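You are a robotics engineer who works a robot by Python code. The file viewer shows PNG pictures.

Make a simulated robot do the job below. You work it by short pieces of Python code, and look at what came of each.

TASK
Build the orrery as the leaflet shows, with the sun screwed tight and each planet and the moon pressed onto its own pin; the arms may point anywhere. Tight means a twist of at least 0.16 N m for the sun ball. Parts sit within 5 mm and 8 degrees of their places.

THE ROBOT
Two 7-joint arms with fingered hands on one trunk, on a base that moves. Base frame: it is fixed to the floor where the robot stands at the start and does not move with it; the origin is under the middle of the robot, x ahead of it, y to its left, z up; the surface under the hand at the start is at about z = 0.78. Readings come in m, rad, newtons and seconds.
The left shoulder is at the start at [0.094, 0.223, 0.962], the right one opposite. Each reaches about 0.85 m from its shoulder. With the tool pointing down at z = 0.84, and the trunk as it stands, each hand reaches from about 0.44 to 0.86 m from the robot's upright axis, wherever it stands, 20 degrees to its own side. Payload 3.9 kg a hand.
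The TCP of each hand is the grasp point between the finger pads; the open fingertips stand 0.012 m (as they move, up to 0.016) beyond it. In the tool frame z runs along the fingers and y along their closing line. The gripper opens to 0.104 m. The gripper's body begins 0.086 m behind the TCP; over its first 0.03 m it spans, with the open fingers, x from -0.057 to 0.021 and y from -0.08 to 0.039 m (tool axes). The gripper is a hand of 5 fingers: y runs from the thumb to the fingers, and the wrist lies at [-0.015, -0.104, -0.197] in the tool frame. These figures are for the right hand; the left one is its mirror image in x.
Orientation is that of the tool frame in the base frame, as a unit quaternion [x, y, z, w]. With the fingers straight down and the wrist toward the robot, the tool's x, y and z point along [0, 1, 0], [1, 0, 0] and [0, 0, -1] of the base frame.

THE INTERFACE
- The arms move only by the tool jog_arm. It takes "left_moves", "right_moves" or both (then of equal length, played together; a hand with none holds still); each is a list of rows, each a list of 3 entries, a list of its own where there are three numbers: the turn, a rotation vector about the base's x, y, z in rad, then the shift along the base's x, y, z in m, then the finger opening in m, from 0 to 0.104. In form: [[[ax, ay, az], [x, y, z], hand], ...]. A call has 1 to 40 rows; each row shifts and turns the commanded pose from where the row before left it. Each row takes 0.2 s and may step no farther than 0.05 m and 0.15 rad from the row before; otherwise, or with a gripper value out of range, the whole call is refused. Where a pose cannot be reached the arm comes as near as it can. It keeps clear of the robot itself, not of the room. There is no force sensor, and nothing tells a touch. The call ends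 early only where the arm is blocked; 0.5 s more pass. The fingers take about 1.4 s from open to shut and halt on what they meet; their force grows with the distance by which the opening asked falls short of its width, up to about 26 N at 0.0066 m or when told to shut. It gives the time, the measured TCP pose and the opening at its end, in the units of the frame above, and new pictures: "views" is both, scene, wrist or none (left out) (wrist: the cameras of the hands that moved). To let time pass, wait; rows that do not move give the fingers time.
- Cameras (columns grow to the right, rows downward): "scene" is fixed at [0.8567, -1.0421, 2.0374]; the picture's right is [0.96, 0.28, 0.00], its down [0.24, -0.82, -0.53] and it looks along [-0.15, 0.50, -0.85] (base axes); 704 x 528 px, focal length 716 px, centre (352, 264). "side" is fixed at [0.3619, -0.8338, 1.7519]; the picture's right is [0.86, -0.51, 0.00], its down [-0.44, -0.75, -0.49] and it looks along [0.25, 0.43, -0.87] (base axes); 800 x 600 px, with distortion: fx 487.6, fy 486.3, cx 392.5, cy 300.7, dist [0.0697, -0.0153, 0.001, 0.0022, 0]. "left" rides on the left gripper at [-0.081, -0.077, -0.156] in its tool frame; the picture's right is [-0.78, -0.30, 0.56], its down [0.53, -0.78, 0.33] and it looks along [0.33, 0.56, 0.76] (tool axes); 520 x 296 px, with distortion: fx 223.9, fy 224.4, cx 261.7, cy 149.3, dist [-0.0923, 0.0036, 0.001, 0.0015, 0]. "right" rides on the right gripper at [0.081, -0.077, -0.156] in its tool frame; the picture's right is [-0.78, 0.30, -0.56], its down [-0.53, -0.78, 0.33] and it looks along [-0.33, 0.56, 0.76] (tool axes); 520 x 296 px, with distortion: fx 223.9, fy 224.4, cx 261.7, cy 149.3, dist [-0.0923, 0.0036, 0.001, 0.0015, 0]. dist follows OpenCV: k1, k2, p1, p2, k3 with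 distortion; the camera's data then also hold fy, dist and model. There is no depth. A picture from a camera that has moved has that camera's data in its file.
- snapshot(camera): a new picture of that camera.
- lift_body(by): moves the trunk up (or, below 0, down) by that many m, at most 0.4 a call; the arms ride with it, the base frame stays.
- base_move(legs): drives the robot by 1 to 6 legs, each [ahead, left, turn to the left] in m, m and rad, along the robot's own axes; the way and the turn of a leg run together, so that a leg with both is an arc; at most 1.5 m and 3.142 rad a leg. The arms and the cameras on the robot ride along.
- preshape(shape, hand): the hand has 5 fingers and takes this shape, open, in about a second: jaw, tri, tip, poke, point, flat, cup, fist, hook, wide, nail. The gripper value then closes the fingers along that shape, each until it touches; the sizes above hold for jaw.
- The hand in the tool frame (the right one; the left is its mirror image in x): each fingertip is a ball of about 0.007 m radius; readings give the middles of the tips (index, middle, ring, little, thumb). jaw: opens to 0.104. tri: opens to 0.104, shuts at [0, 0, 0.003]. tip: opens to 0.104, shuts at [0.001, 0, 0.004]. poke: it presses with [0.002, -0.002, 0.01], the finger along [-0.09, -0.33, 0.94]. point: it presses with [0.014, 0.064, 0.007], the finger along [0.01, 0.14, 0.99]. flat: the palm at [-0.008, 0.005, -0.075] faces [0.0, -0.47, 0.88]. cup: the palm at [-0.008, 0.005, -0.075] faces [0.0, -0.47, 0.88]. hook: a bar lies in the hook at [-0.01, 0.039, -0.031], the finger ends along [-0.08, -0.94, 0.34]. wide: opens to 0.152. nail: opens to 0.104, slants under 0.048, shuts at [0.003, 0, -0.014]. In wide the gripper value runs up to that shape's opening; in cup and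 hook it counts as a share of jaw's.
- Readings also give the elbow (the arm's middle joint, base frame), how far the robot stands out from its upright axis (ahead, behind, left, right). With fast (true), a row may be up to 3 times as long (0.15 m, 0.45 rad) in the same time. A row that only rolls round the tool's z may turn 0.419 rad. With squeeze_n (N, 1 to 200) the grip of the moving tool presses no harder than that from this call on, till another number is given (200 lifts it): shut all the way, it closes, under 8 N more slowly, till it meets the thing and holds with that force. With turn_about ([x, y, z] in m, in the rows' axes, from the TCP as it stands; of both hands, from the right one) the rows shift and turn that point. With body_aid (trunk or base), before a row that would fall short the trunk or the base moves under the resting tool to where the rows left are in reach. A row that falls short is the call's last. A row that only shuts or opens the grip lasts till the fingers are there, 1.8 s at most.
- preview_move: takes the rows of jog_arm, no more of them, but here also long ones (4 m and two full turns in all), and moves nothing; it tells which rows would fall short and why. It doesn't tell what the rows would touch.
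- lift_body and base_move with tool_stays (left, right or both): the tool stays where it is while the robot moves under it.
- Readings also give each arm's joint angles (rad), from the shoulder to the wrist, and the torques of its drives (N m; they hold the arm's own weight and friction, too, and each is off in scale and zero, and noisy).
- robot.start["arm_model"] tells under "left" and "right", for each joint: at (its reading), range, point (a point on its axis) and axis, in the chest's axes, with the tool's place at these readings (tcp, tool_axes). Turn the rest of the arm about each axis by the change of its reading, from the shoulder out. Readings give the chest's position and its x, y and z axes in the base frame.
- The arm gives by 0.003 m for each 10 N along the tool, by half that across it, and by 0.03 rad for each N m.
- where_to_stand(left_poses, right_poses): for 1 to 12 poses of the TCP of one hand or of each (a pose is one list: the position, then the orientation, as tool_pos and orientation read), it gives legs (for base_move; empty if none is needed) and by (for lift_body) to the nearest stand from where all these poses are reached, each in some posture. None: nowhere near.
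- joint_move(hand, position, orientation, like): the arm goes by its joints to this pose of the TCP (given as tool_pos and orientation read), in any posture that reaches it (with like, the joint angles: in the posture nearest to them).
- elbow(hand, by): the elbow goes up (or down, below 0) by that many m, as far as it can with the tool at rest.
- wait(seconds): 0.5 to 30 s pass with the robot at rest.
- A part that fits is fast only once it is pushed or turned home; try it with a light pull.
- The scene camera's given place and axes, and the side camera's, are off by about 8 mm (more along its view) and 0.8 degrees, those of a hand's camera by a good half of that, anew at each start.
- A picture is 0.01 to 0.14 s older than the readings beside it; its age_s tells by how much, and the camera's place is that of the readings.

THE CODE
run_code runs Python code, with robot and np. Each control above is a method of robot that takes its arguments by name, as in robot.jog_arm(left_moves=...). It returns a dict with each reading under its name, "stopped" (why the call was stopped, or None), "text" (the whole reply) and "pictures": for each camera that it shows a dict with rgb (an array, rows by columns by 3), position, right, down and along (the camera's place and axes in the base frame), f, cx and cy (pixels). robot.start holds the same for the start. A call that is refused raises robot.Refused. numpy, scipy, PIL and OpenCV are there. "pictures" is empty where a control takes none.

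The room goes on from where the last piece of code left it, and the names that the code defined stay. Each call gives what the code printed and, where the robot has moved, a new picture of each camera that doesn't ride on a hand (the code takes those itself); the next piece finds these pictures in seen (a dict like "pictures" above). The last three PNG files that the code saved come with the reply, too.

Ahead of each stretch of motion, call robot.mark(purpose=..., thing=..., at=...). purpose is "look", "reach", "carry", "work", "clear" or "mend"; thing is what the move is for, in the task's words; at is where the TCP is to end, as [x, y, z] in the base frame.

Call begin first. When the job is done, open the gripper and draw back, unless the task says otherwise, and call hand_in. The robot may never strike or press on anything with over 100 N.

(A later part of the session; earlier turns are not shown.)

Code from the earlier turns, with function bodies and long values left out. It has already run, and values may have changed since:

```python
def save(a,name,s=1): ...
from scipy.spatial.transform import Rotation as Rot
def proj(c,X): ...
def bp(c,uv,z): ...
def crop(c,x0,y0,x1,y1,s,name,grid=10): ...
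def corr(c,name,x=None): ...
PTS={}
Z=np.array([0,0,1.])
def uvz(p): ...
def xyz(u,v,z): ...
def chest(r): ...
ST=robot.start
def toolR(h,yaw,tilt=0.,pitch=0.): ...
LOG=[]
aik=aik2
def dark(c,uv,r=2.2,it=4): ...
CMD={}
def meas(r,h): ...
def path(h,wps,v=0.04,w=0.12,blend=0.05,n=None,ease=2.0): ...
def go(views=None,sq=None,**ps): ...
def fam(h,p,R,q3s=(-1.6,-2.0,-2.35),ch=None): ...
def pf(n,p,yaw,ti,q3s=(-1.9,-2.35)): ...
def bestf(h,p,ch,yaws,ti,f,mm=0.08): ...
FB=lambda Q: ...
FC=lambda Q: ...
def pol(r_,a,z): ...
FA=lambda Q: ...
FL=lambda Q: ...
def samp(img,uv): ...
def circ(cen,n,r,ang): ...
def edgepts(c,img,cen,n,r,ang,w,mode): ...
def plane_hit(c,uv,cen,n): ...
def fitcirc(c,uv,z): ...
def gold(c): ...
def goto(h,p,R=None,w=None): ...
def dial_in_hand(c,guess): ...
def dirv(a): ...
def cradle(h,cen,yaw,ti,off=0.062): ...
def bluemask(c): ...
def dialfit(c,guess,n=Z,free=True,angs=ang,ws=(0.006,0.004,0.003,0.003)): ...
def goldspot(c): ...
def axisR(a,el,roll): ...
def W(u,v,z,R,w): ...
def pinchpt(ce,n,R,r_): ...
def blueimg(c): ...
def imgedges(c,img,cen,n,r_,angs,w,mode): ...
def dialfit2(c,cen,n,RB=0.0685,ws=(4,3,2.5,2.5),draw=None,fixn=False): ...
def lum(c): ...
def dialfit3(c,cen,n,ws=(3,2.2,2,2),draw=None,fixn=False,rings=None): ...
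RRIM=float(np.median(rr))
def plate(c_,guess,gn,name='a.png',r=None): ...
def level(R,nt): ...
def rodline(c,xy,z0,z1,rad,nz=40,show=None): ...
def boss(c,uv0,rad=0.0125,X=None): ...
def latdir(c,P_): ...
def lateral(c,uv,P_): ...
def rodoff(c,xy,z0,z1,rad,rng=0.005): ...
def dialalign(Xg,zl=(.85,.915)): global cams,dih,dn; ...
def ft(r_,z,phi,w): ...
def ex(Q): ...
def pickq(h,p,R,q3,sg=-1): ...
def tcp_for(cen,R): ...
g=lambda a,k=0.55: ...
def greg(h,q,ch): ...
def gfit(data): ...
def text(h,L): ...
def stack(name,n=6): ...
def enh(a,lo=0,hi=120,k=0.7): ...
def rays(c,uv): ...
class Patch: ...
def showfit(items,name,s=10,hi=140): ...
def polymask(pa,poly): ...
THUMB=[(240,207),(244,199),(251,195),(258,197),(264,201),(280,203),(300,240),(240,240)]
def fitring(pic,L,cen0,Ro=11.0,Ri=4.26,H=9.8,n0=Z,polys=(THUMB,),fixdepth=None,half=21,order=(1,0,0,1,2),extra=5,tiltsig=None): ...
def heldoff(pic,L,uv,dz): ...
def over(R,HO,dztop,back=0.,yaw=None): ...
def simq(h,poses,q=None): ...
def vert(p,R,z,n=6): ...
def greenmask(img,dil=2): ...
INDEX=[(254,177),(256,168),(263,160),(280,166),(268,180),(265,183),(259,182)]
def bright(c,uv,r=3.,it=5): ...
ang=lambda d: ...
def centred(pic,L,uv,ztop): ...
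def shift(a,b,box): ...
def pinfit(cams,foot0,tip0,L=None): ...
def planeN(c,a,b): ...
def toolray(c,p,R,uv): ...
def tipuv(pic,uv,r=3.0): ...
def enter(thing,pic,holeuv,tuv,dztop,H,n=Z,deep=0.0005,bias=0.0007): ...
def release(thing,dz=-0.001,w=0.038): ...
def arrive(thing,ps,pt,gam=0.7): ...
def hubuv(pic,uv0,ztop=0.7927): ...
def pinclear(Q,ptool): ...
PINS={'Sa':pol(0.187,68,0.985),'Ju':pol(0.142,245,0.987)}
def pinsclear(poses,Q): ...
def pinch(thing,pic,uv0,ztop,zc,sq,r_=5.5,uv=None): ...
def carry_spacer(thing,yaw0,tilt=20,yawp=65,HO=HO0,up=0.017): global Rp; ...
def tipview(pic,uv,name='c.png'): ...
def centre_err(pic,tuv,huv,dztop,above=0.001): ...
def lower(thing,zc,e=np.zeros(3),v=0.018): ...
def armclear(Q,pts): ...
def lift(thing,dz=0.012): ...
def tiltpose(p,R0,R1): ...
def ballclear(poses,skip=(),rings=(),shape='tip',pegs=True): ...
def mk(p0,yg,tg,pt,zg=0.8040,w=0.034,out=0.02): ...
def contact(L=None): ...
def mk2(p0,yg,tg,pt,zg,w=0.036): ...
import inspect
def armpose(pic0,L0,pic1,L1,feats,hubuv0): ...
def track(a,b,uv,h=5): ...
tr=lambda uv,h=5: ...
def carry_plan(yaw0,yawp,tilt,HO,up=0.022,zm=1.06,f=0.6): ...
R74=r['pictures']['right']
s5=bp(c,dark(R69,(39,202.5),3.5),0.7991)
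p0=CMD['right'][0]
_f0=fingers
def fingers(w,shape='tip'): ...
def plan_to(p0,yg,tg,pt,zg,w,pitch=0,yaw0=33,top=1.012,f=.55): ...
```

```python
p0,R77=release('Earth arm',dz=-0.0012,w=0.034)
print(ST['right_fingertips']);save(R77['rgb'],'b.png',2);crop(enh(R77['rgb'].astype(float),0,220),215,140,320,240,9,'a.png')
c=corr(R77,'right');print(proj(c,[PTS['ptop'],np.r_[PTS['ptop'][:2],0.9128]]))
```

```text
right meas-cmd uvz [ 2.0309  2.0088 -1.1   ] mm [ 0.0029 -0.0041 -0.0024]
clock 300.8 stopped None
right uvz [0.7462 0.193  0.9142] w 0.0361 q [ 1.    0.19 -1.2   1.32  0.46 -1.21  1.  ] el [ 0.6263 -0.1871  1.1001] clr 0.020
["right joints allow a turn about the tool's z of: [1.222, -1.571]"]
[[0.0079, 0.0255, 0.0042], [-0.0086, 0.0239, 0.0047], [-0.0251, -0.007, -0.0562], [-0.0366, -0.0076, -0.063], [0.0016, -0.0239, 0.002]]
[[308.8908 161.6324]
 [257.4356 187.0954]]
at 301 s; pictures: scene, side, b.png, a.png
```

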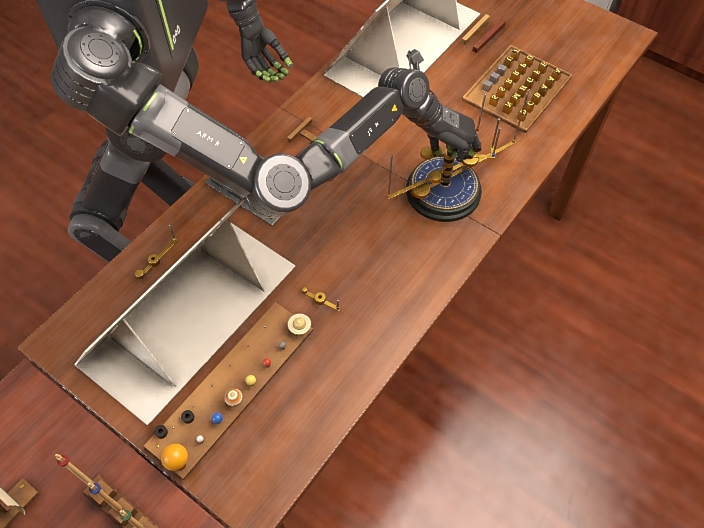

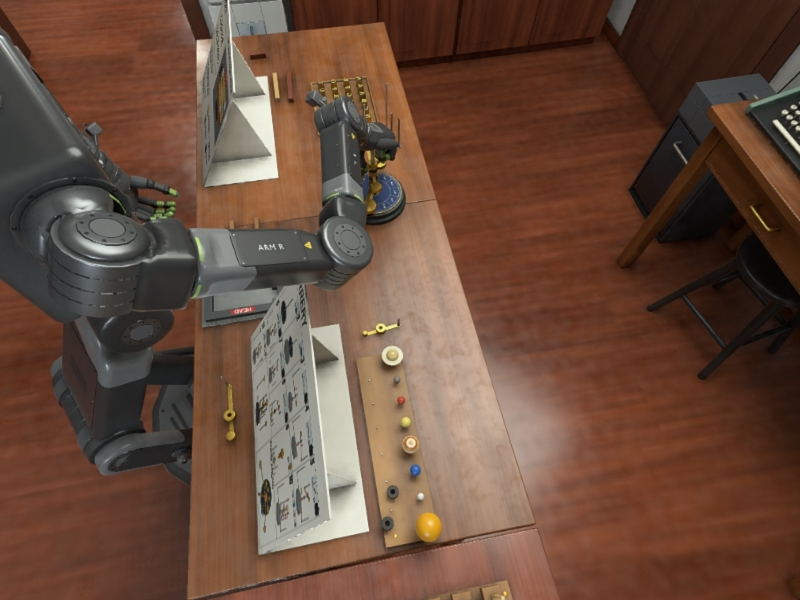

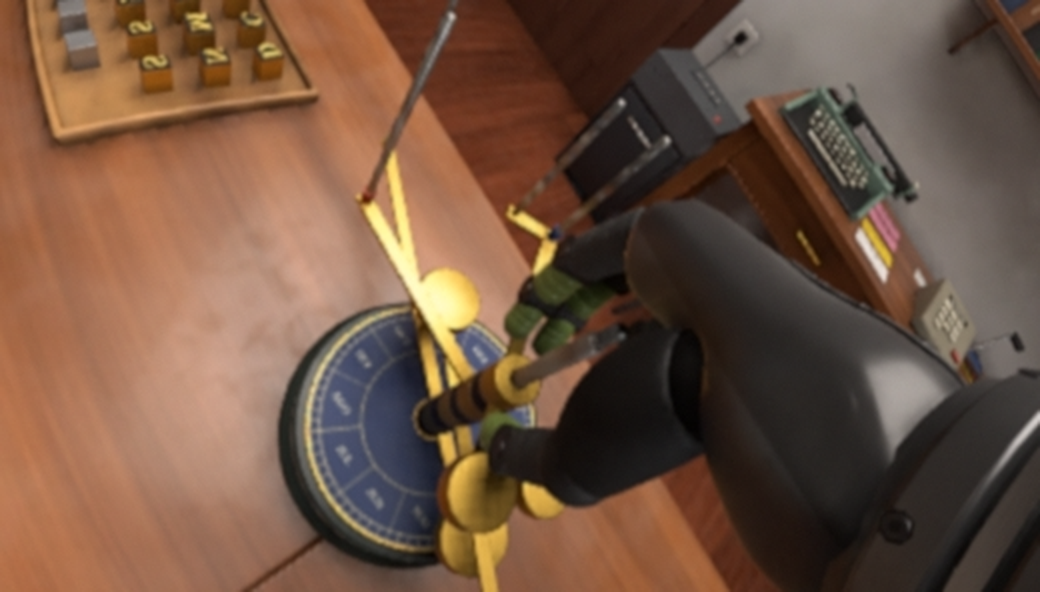

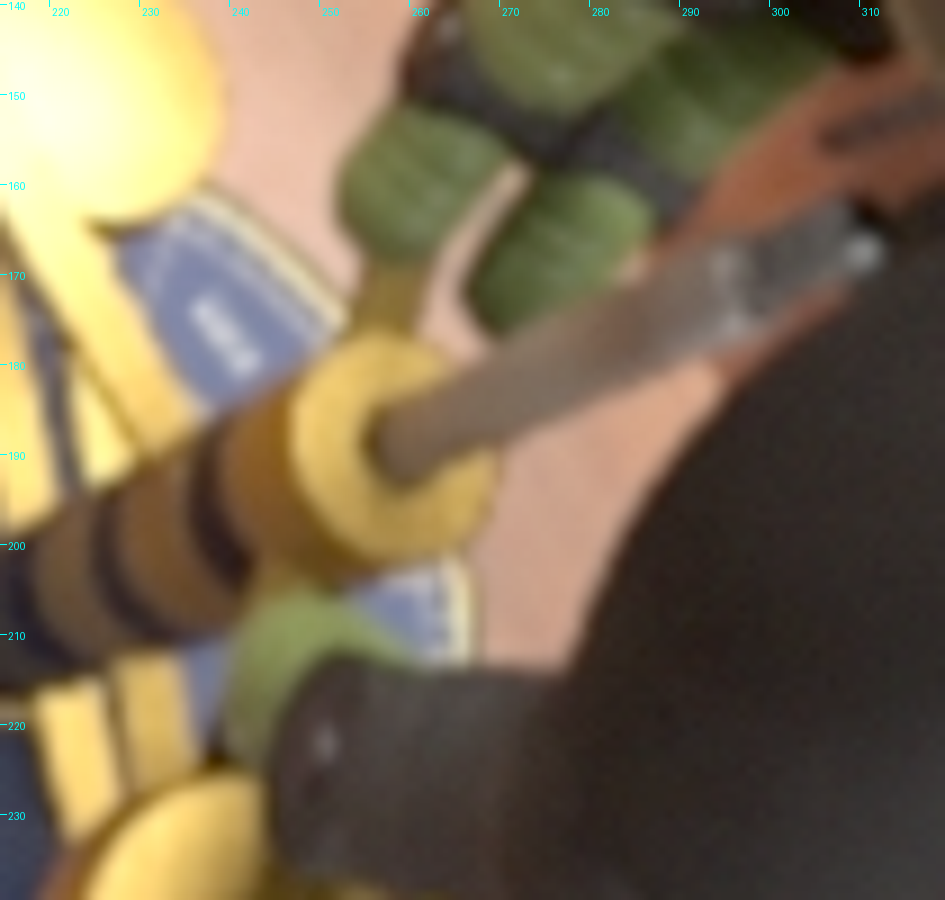

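```python
print(uvz(bp(c,(308.8,165.3),0.9762)),uvz(bp(c,(258.3,189.8),0.9128)));d_=dialfit3(c,PTS['dialc'],Z,fixn=True,rings=((0.0421,'ridge',1,(0.036,0.047)),(RRIM,'ridge',1,(0.06,))));print('dial',uvz(d_[0]),d_[2:])
ps=plan_to(p0,172,4,s5,0.8045,0.031,top=1.012);Q,cl=simq('right',ps);print([uvz(x[0]).round(3) for x in ps[:7]],ballclear(ps[-3:],rings=('s6',),shape='tri'),cl.round(3))
print(armclear(Q[:10],[PINS[k] for k in('Ju','Ea','Mo')]).min(0),pinsclear(ps[:10],Q[:10]).round(3))
```

```text
[0.7453 0.1925 0.9762] [0.7464 0.1919 0.9128]
dial [0.747  0.1923 0.8124] (0.10583130979476293, [49, 62])
[array([0.744, 0.191, 0.936]), array([0.745, 0.188, 0.977]), array([0.749, 0.168, 1.005]), array([0.754, 0.138, 1.018]), array([0.757, 0.099, 1.023]), array([0.76 , 0.064, 1.024]), array([0.763, 0.029, 1.025])] (0.0105, 'peg', 13, 2) [0.029 0.047 0.056 0.061 0.063 0.066 0.07  0.075 0.08  0.082 0.085 0.089 0.092 0.095 0.098 0.103 0.11  0.117 0.104 0.092 0.084 0.083 0.059 0.036
 0.03  0.026]
[0.0692 0.0364 0.0465] [-0.007  0.011  0.026  0.053  0.054  0.062  0.086  0.101  0.119  0.143]
at 301 s; pictures: none, as the robot has not moved
```

```python
PTS['ptop']=xyz(0.7462,0.1923,0.9762);PINS['post']=PTS['ptop'];PTS['dialc']=xyz(0.7468,0.1923,0.8130)
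R78=arrive('spacer 5',ps,s5);print(ST['right_fingertips']);contact()
```

```text
26 cl 0.026 minq6 1.13 [ 0.4   1.38 -1.12  1.23  1.82 -1.47 -2.8 ]
right meas-cmd uvz [ 1.0508  0.5883 -0.2   ] mm [ 0.0052  0.0033 -0.004 ]
clock 307.2 stopped None
right uvz [ 0.6601 -0.5125  0.8043] w 0.0321 q [ 0.41  1.38 -1.13  1.24  1.83 -1.48 -2.78] el [ 0.5464 -0.5416  1.199 ] clr 0.028
["right joints allow a turn about the tool's z of: [1.222, -0.524]"]
[4.71, 11.16, 6.62, -0.19, 0.27, -0.37, -0.08] [-0.32 -0.15 -0.54  0.22 -0.29  0.38 -0.14]
[[0.01, 0.0226, 0.0037], [-0.0087, 0.0235, 0.0041], [-0.0253, -0.007, -0.0543], [-0.0364, -0.0075, -0.0629], [0.0002, -0.0234, 0.0033]]
F uvz [-0.2  0.7  2.5] M [-0.03  0.09 -0.09]
Fz only 2.1 at offset [-0.086  0.054  0.   ] res [-0.09  0.35 -0.36  0.31 -0.14 -0.01 -0.18]
at 307 s; pictures: scene, side, a.png, b.png
```

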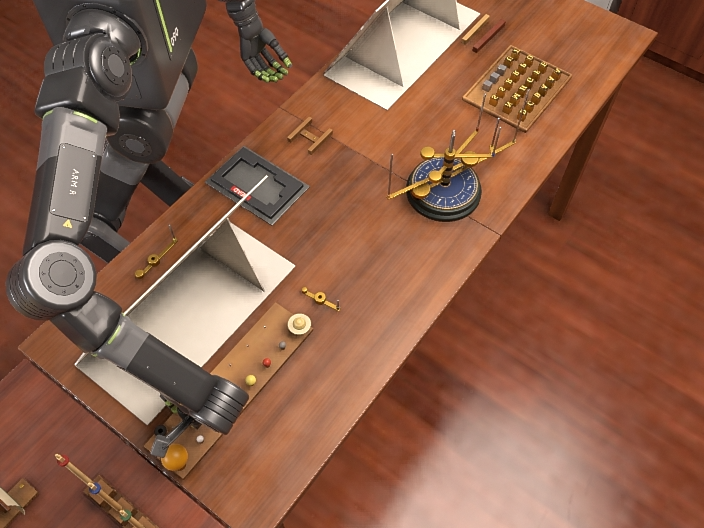

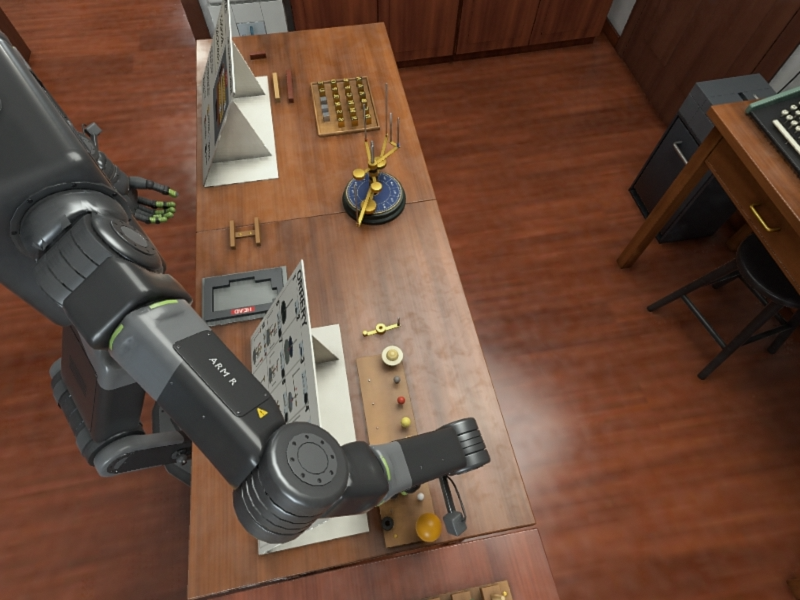

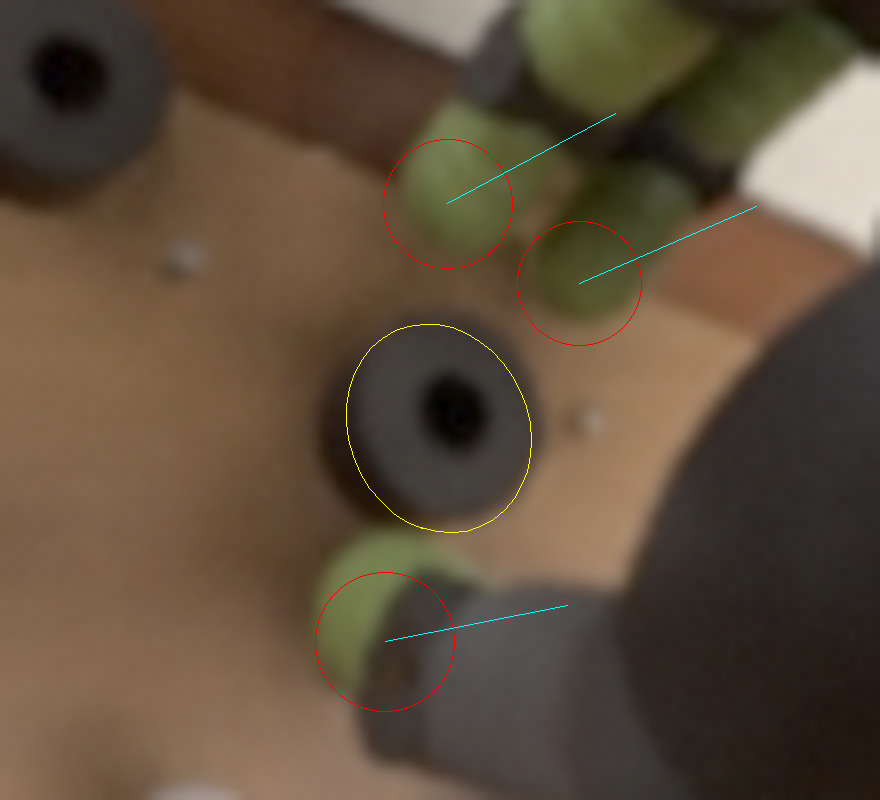

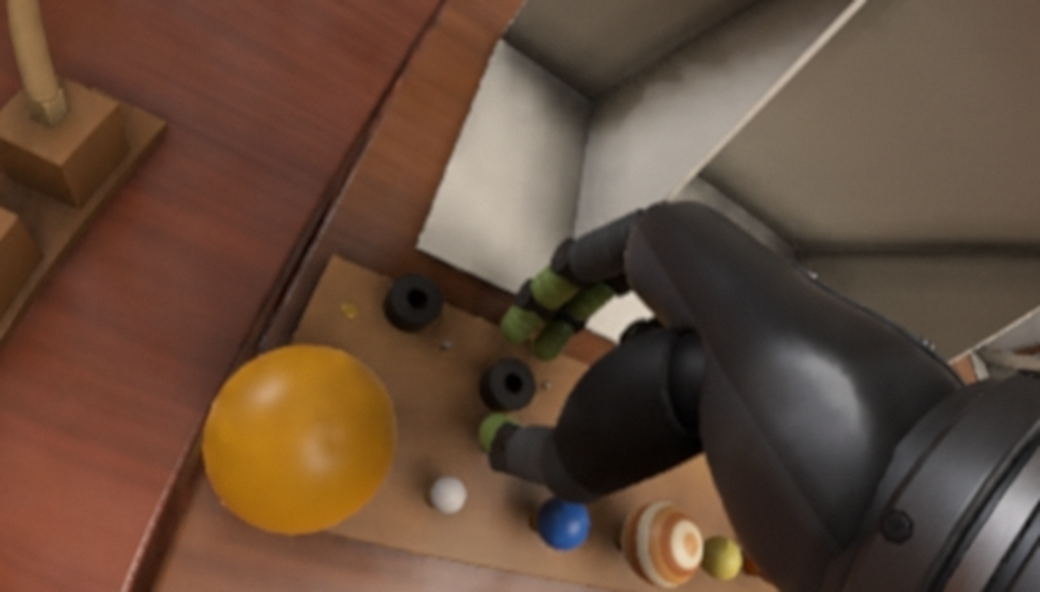

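```python
R79=pinch('spacer 5',R78,np.array((256.3,191)),0.7991,0.8015,8)
```

```text
[256.2699 191.1268]
[1.3245 0.2718 0.    ]
right meas-cmd uvz [ 0.383   1.7267 -1.3   ] mm [ 0.0049  0.0061 -0.0041]
clock 308.6 stopped None
right uvz [ 0.6608 -0.5111  0.8002] w 0.0214 q [ 0.41  1.37 -1.13  1.23  1.82 -1.48 -2.79] el [ 0.5473 -0.5384  1.1948] clr 0.027
["right joints allow a turn about the tool's z of: [1.222, -0.524]"]
[[0.0097, 0.0174, 0.0039], [-0.0088, 0.0158, 0.0034], [-0.0243, -0.0072, -0.064], [-0.0352, -0.0078, -0.069], [-0.0005, -0.0142, 0.0012]] [-0.45 -0.61 -0.77  0.55 -0.45  0.61 -0.14]
at 309 s; pictures: scene, side, a.png
```

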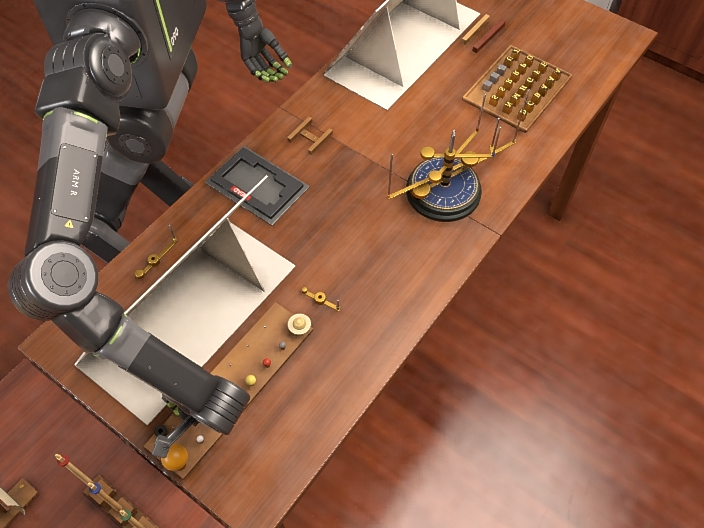

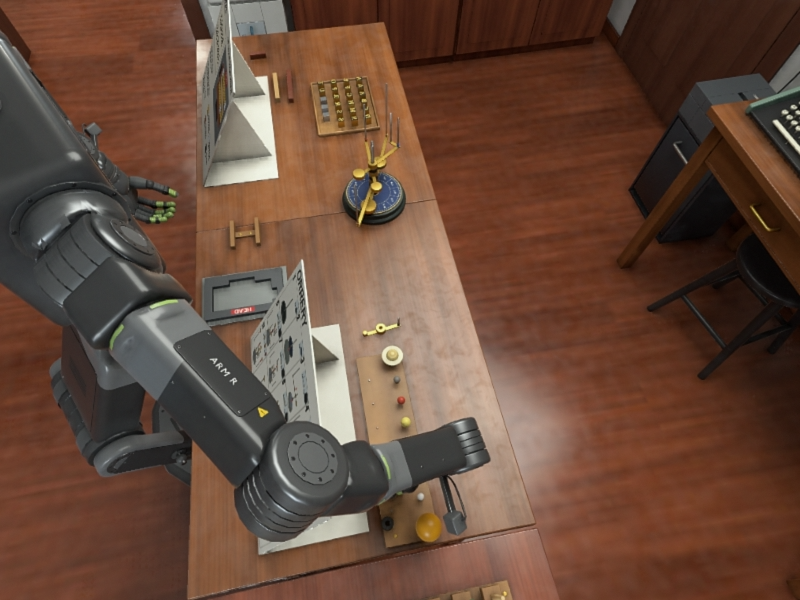

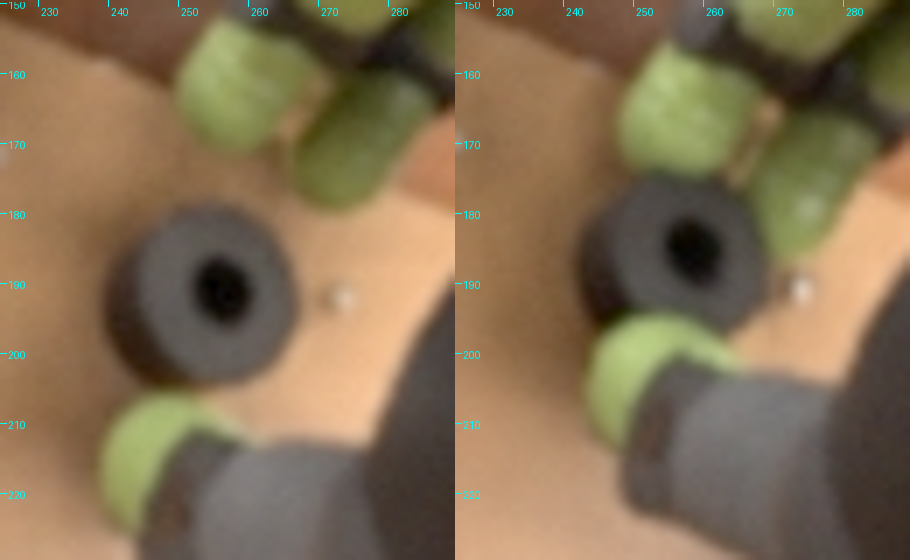

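```python
R80=lift('spacer 5',0.014)
p,R=meas(ST,'right');c=corr(R80,'right');hu=dark(R80,(258.5,185.5),4.5);print(hu,heldoff(R80,ST,hu,-0.002)*1000)
crop(enh(R80['rgb'].astype(float),0,150),225,150,290,230,10,'a.png')
```

```text
right meas-cmd uvz [ 0.52    1.3509 -3.2   ] mm [ 0.0052  0.0033 -0.004 ]
clock 309.7 stopped None
right uvz [ 0.6609 -0.5114  0.8123] w 0.0205 q [ 0.42  1.41 -1.12  1.27  1.83 -1.49 -2.77] el [ 0.5422 -0.5449  1.2059] clr 0.031
["right joints allow a turn about the tool's z of: [1.222, -0.524]"]
[[0.0097, 0.0174, 0.0039], [-0.0088, 0.0157, 0.0038], [-0.0253, -0.0048, -0.0652], [-0.0363, -0.0059, -0.0697], [-0.0005, -0.0142, 0.0012]] [-0.71 -0.07 -0.53  0.48 -0.29  0.37 -0.11]
[259.4652 185.2902] [-1.7954  7.5123  1.9173]
at 310 s; pictures: scene, side, a.png
```

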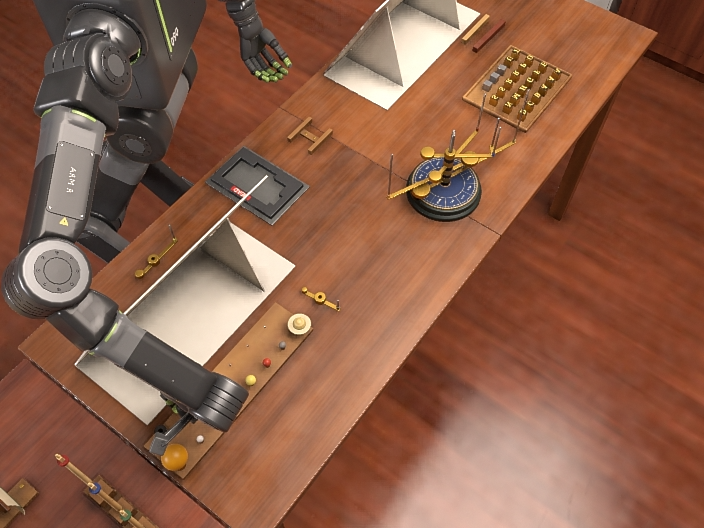

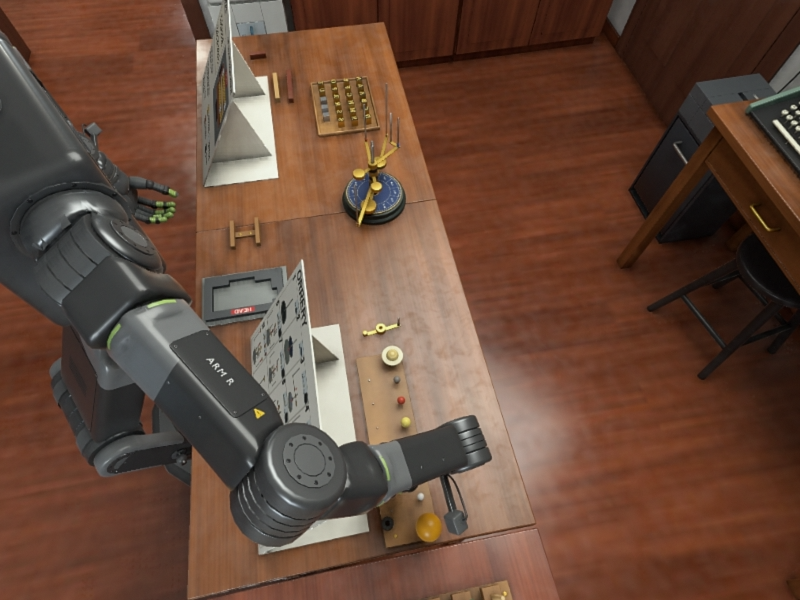

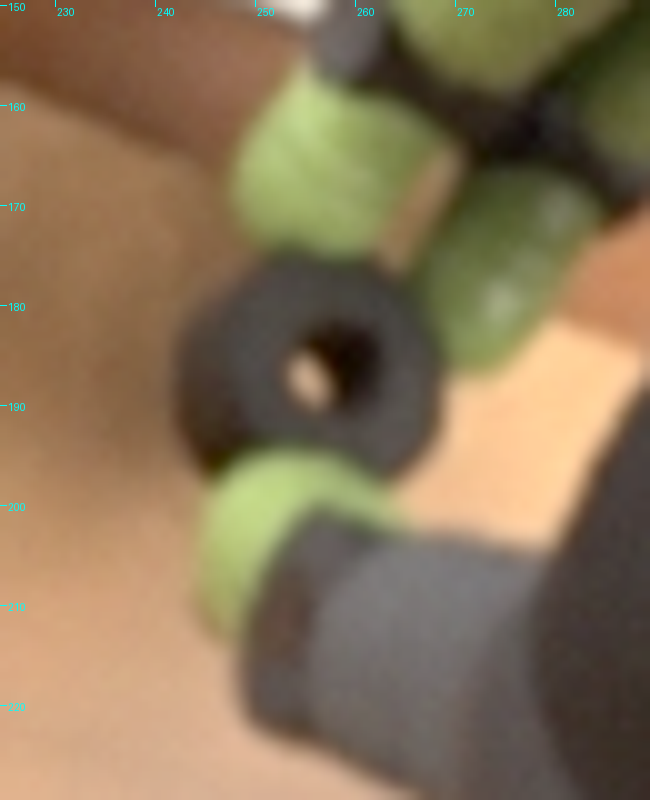

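```python
TH2=np.array([(243,214),(244,200),(249,195),(256,193),(262,196),(268,203),(285,203),(285,230),(243,230)])
IX2=np.array([(246,150),(246,169),(251,175),(262,176.5),(266,178),(268,187),(275,188),(290,170),(290,150)])
print(THUMB,INDEX)
ce,n5,it=fitring(R80,ST,bp(c,(258,186),p[2]-0.002),polys=(TH2,IX2),fixdepth=50);showfit([it],'b.png',hi=200)
ce0,n0_,it0=fitring(R78,LOG[-3],bp(corr(R78,'right'),(256.3,191),0.7991),polys=(THUMB,),fixdepth=50);showfit([it,it0],'b.png',hi=200)
```

```text
[(240, 207), (244, 199), (251, 195), (258, 197), (264, 201), (280, 203), (300, 240), (240, 240)] [(254, 177), (256, 168), (263, 160), (280, 166), (268, 180), (265, 183), (259, 182)]
top [ 0.6548 -0.5096  0.8106] tool [-1.06  6.32  1.7 ] tilt deg uv [-1.7  1.5] n tool [ 0.044  0.038 -0.998] px [258.52 186.03] rms 2.68
top [ 0.6577 -0.5127  0.7991] tool [0.23 2.35 5.25] tilt deg uv [2.  1.9] n tool [ 0.028 -0.025 -0.999] px [256.32 191.09] rms 3.97
at 310 s; pictures: b.png
```

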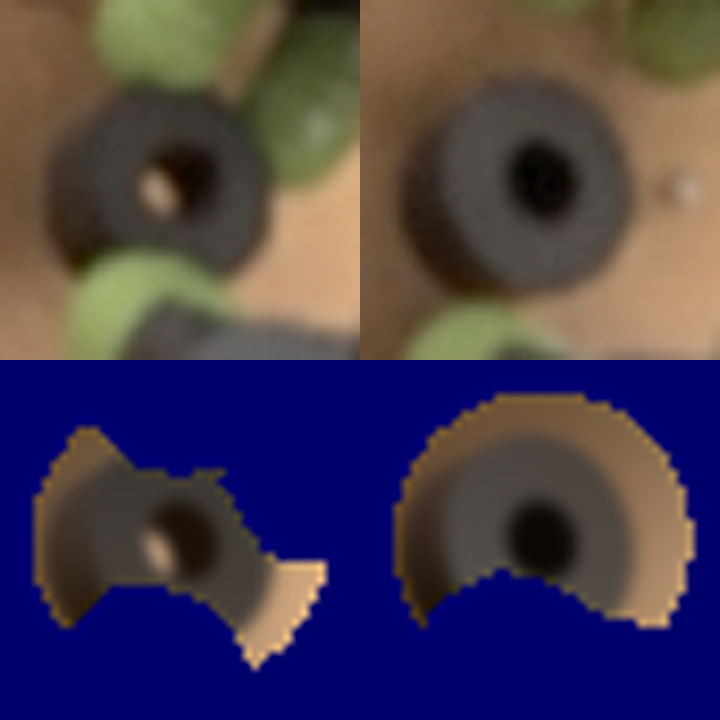

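```python
HO5=np.array([-0.0007,0.006,0.0012])
def carry_plan(yaw0,yawp,tilt,HO,up=0.017,zm=1.025,f=0.45,pitch=0):
    Rp=toolR('right',yawp,tilt,pitch);pa_=over(Rp,HO,up,0.018);p0=CMD['right'][0]
    ps=[(p0+[0,0,0.006],CMD['right'][1],0)]
    ps+=path('right',[(p0+[0,0,0.035],None,None),(p0+xyz(0.02,0.02,0.12),None,None),(xyz(0.76,-0.16,zm),toolR('right',yawp+(yaw0-yawp)*f,tilt,pitch),None),(pa_+xyz(0.01,-0.07,0.03),toolR('right',yawp+5,tilt,pitch),None),(pa_,Rp,None)],v=0.04,w=0.12,blend=0.06)
    return ps,Rp
for yp in(80,100,115):
    ps,Rp=carry_plan(172,yp,3,HO5);dn=vert(ps[-1][0]+0.018*Rp[:,0],Rp,0.924)
    Q,cl=simq('right',ps+dn);print(yp,len(ps),cl.min().round(3),'minq6',np.abs(Q[:,5]).min().round(2),Q[len(ps)-1].round(2),Q[-1].round(2),pinsclear(ps,Q).min().round(3),np.abs(np.diff(Q[:len(ps)],axis=0)).max(0).round(2))
    print(armclear(Q[len(ps):],[PINS[k] for k in('Ju','Ma','Sa','Ea','Mo')]).min(0).round(3))
```

```text
80 23 0.034 minq6 0.97 [ 1.18  0.27 -1.1   1.16  1.23 -1.09 -0.16] [ 1.07  0.25 -1.15  1.13  1.17 -0.97 -0.17] 0.02 [0.05 0.1  0.05 0.08 0.09 0.09 0.17]
[0.076 0.069 0.134 0.026 0.032]
100 23 0.034 minq6 1.1 [ 1.22  0.16 -1.05  0.87  1.46 -1.21 -0.71] [ 1.1   0.16 -1.08  0.89  1.43 -1.1  -0.75] 0.017 [0.05 0.11 0.05 0.1  0.05 0.09 0.16]
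[0.073 0.062 0.128 0.026 0.03 ]
115 23 0.034 minq6 1.26 [ 1.3   0.01 -1.01  0.53  1.57 -1.35 -1.13] [ 1.17  0.04 -1.03  0.59  1.54 -1.26 -1.16] 0.015 [0.06 0.12 0.05 0.14 0.04 0.09 0.15]
[0.076 0.058 0.127 0.029 0.03 ]
at 310 s; pictures: none, as the robot has not moved
```

```python
ps,Rp=carry_plan(172,92,3,HO5)
Q,cl=simq('right',ps);print(pinsclear(ps,Q).round(3))
robot.mark(purpose='carry',thing='spacer 5',at=ps[-1][0].tolist())
r=go(right=ps,views='wrist');R81=r['pictures']['right'];c=corr(R81,'right')
print(proj(c,[PTS['ptop']]),ST['right_fingertips'])
crop(enh(R81['rgb'].astype(float),0,230),200,160,290,250,10,'a.png')
p,R=meas(ST,'right');ce,n5,it=fitring(R81,ST,p+R@HO5,polys=(TH2,IX2),fixdepth=50);showfit([it],'b.png',hi=200)
tu=tipuv(R81,proj(c,PTS['ptop'])[0]);print('tip px',tu);tipview(R81,tu)
```

```text
[0.5   0.501 0.501 0.5   0.482 0.447 0.408 0.371 0.336 0.301 0.269 0.238 0.21  0.182 0.154 0.122 0.095 0.078 0.078 0.071 0.04  0.019 0.02 ]
right meas-cmd uvz [-0.3565  3.6882 -1.635 ] mm [ 0.006  -0.0006 -0.001 ]
clock 315.5 stopped None
right uvz [0.7634 0.1906 0.9928] w 0.019 q [ 1.18  0.21 -1.04  1.02  1.35 -1.15 -0.49] el [ 0.6536 -0.1824  1.1582] clr 0.073
["right joints allow a turn about the tool's z of: [2.269, -0.524]"]
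[[233.3354 182.0496]] [[0.0097, 0.0174, 0.0039], [-0.0094, 0.0138, 0.0031], [-0.0258, -0.0042, -0.0646], [-0.0372, -0.0056, -0.0695], [0.0014, -0.0135, 0.002]]
top [0.7636 0.1943 0.9904] tool [-0.49  3.68  2.42] tilt deg uv [-1.8  2.1] n tool [ 0.081  0.044 -0.996] px [258.49 186.09] rms 4.9
tip px [231.8092 181.9651]
at 316 s; pictures: scene, side, a.png, b.png, c.png
```

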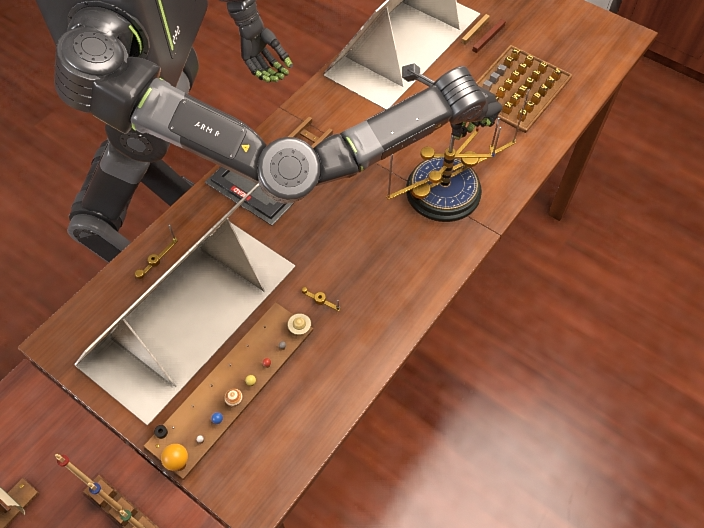

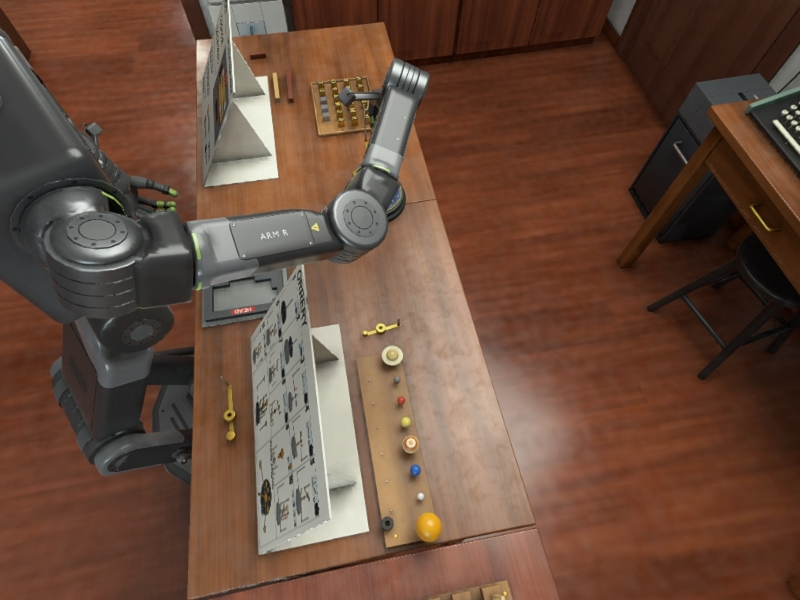

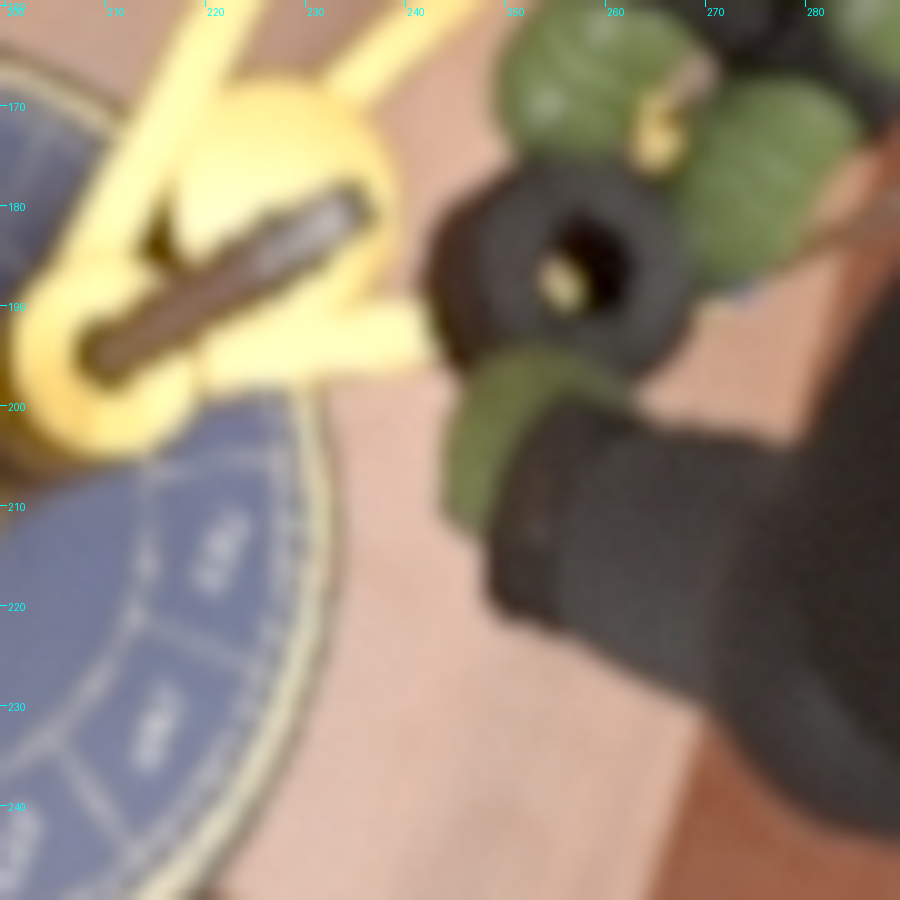

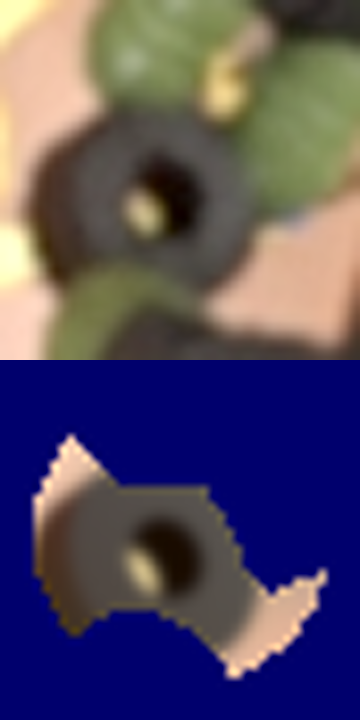

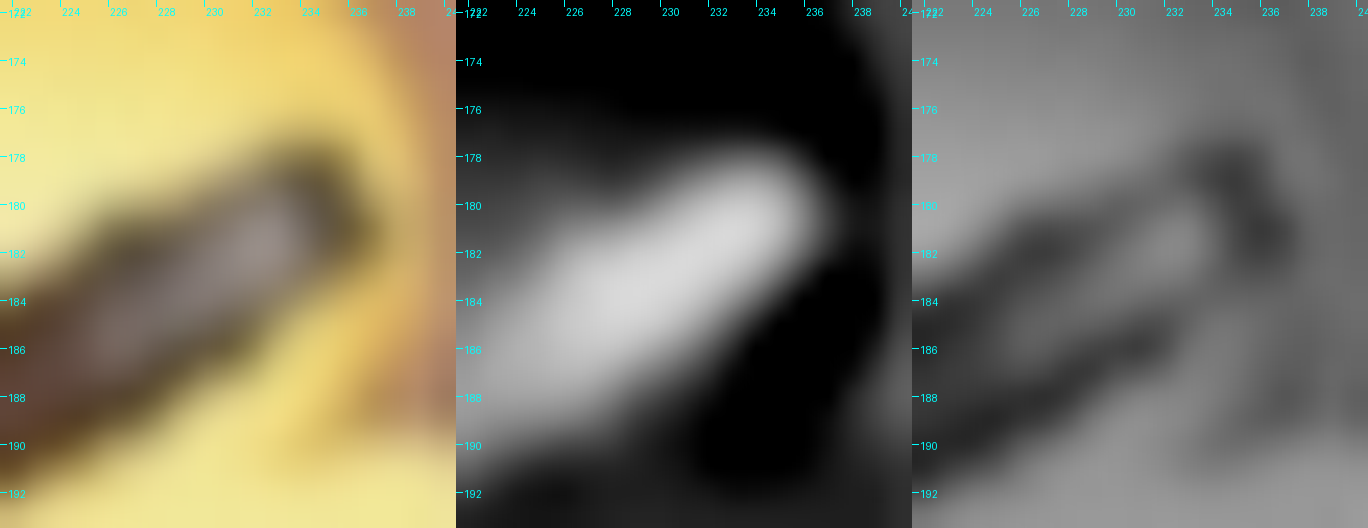

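```python
for pic_,L_ in((R74,LOG[-9]),(R80,LOG[-2]),(R81,LOG[-1])):
    p,R=meas(L_,'right');print(L_['clock'],(pic_['position']-p)@R*1000,(corr(pic_,'right')['position']-p)@R*1000)
R82=enter('spacer 5',R81,(258.5,186.1),(234.3,180.6),-0.0015,0.0098,n=n5,deep=0.0015,bias=0.0);contact()
```

```text
289.3 [  79.0932  639.5934 -348.2211] [  76.2591  635.9593 -344.5993]
309.7 [  81.241   -76.1113 -157.7505] [  76.5354  -75.2096 -154.3741]
315.5 [  80.9649  -78.169  -155.5008] [  76.2627  -77.2649 -152.1203]
tip [0.7464 0.1939 0.9762] top [0.7632 0.1938 0.9913] step [-17.0514   0.418    0.    ] dz -0.01660000000000006 gap 0.005311382157468625
right meas-cmd uvz [ 1.0287  2.3829 -1.035 ] mm [0.0033 0.003  0.0011]
clock 317.5 stopped None
right uvz [0.7479 0.1894 0.9768] w 0.0167 q [ 1.15  0.24 -1.08  1.09  1.34 -1.12 -0.44] el [ 0.6518 -0.1927  1.1427] clr 0.067
["right joints allow a turn about the tool's z of: [2.443, -0.698]"]
[[0.0097, 0.0174, 0.0039], [-0.008, 0.0155, 0.0037], [-0.0258, -0.0042, -0.0646], [-0.0372, -0.0056, -0.0695], [0.0007, -0.0132, 0.0019]] [15.44, -0.3, 7.94, 3.01, 0.16, 0.27, -0.11]
F uvz [-0.3  2.5  1.5] M [-0.03  0.04 -0.04]
Fz only 1.9 at offset [-0.068  0.233  0.   ] res [ 0.18  1.04  0.21 -0.26  0.08 -0.01 -0.11]
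at 317 s; pictures: scene, side, a.png
```

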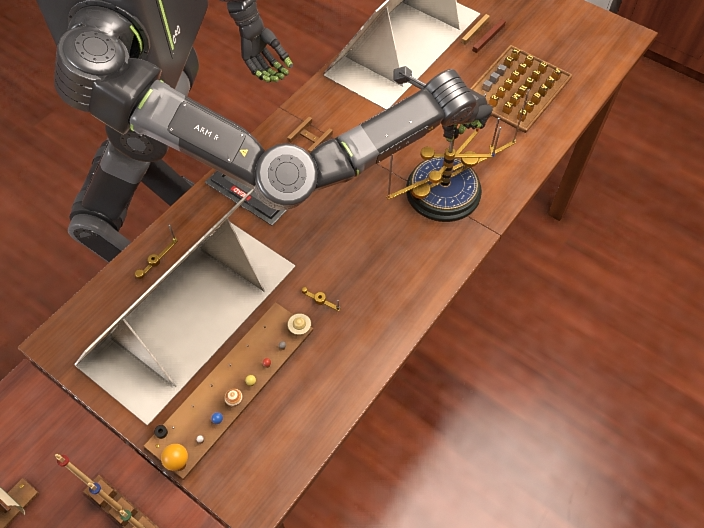

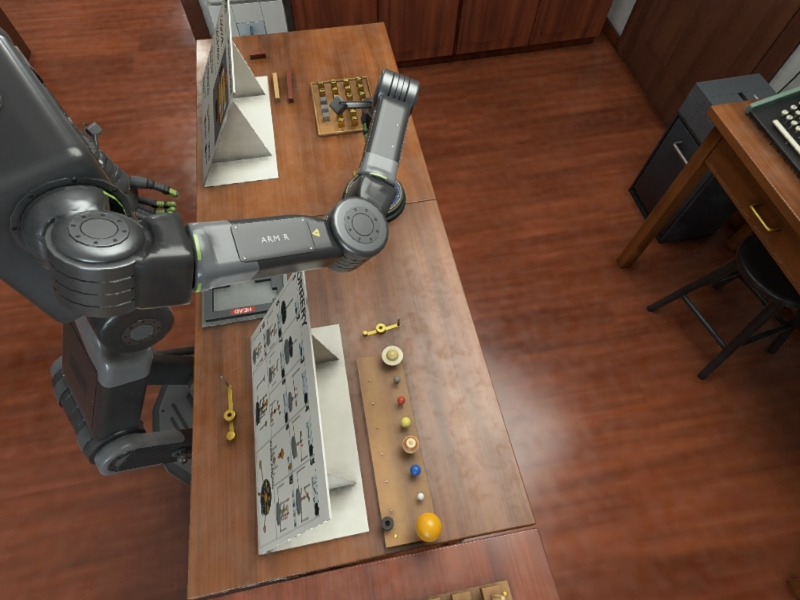

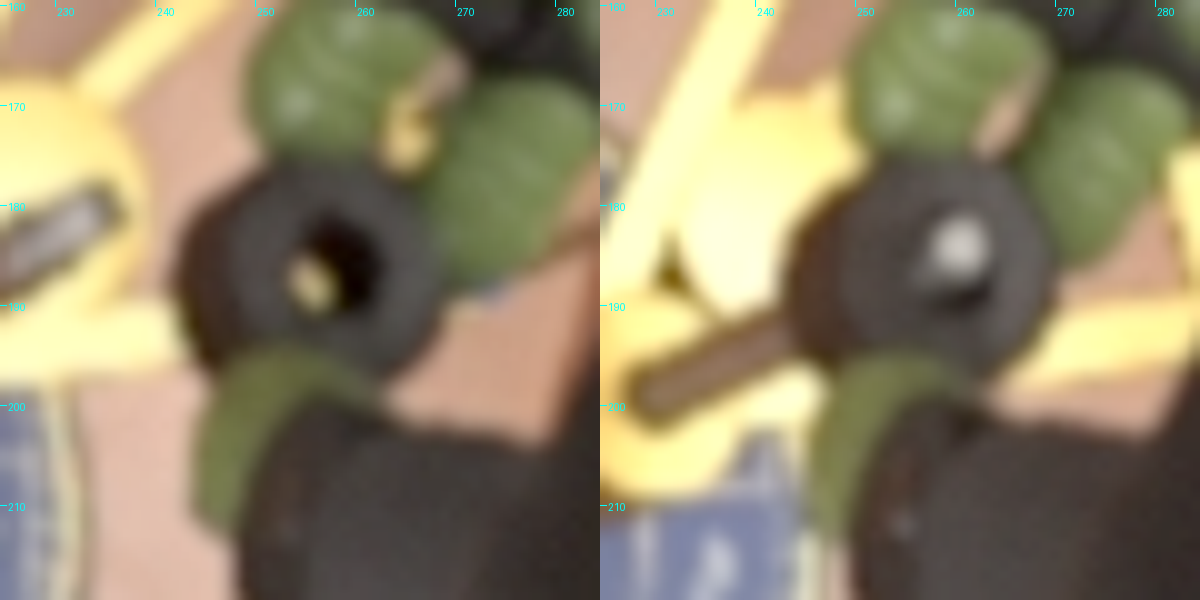

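```python
e=centre_err(R82,(260.4,184.0),(259.3,185.8),-0.0015,0.001)
R83=lower('spacer 5',0.9250,e=e*0.7);contact()
```

```text
e [-0.0728  1.4483  0.    ]
right meas-cmd uvz [ 0.7626  2.5307 -1.6   ] mm [ 0.0017  0.0006 -0.0009]
clock 319.5 stopped None
right uvz [0.7476 0.1906 0.9234] w 0.0188 q [ 1.08  0.2  -1.08  1.01  1.32 -1.04 -0.52] el [ 0.644  -0.1867  1.1232] clr 0.047
["right joints allow a turn about the tool's z of: [2.269, -0.524]"]
[[0.0097, 0.0174, 0.0039], [-0.0075, 0.0157, 0.0039], [-0.0258, -0.0042, -0.0646], [-0.0372, -0.0056, -0.0695], [0.0008, -0.013, 0.0019]] [12.93, -0.65, 5.96, 3.0, 0.21, -0.09, -0.11]
dial [0.747  0.1947 0.8114] (0.10754744603140683, [32, 69])
F uvz [1.1 2.4 5.1] M [-0.07  0.06 -0.04]
Fz only 5.6 at offset [0.017 0.068 0.   ] res [ 0.01  0.57 -0.31  0.25  0.13 -0.06 -0.2 ]
at 320 s; pictures: scene, side, b.png, a.png
```

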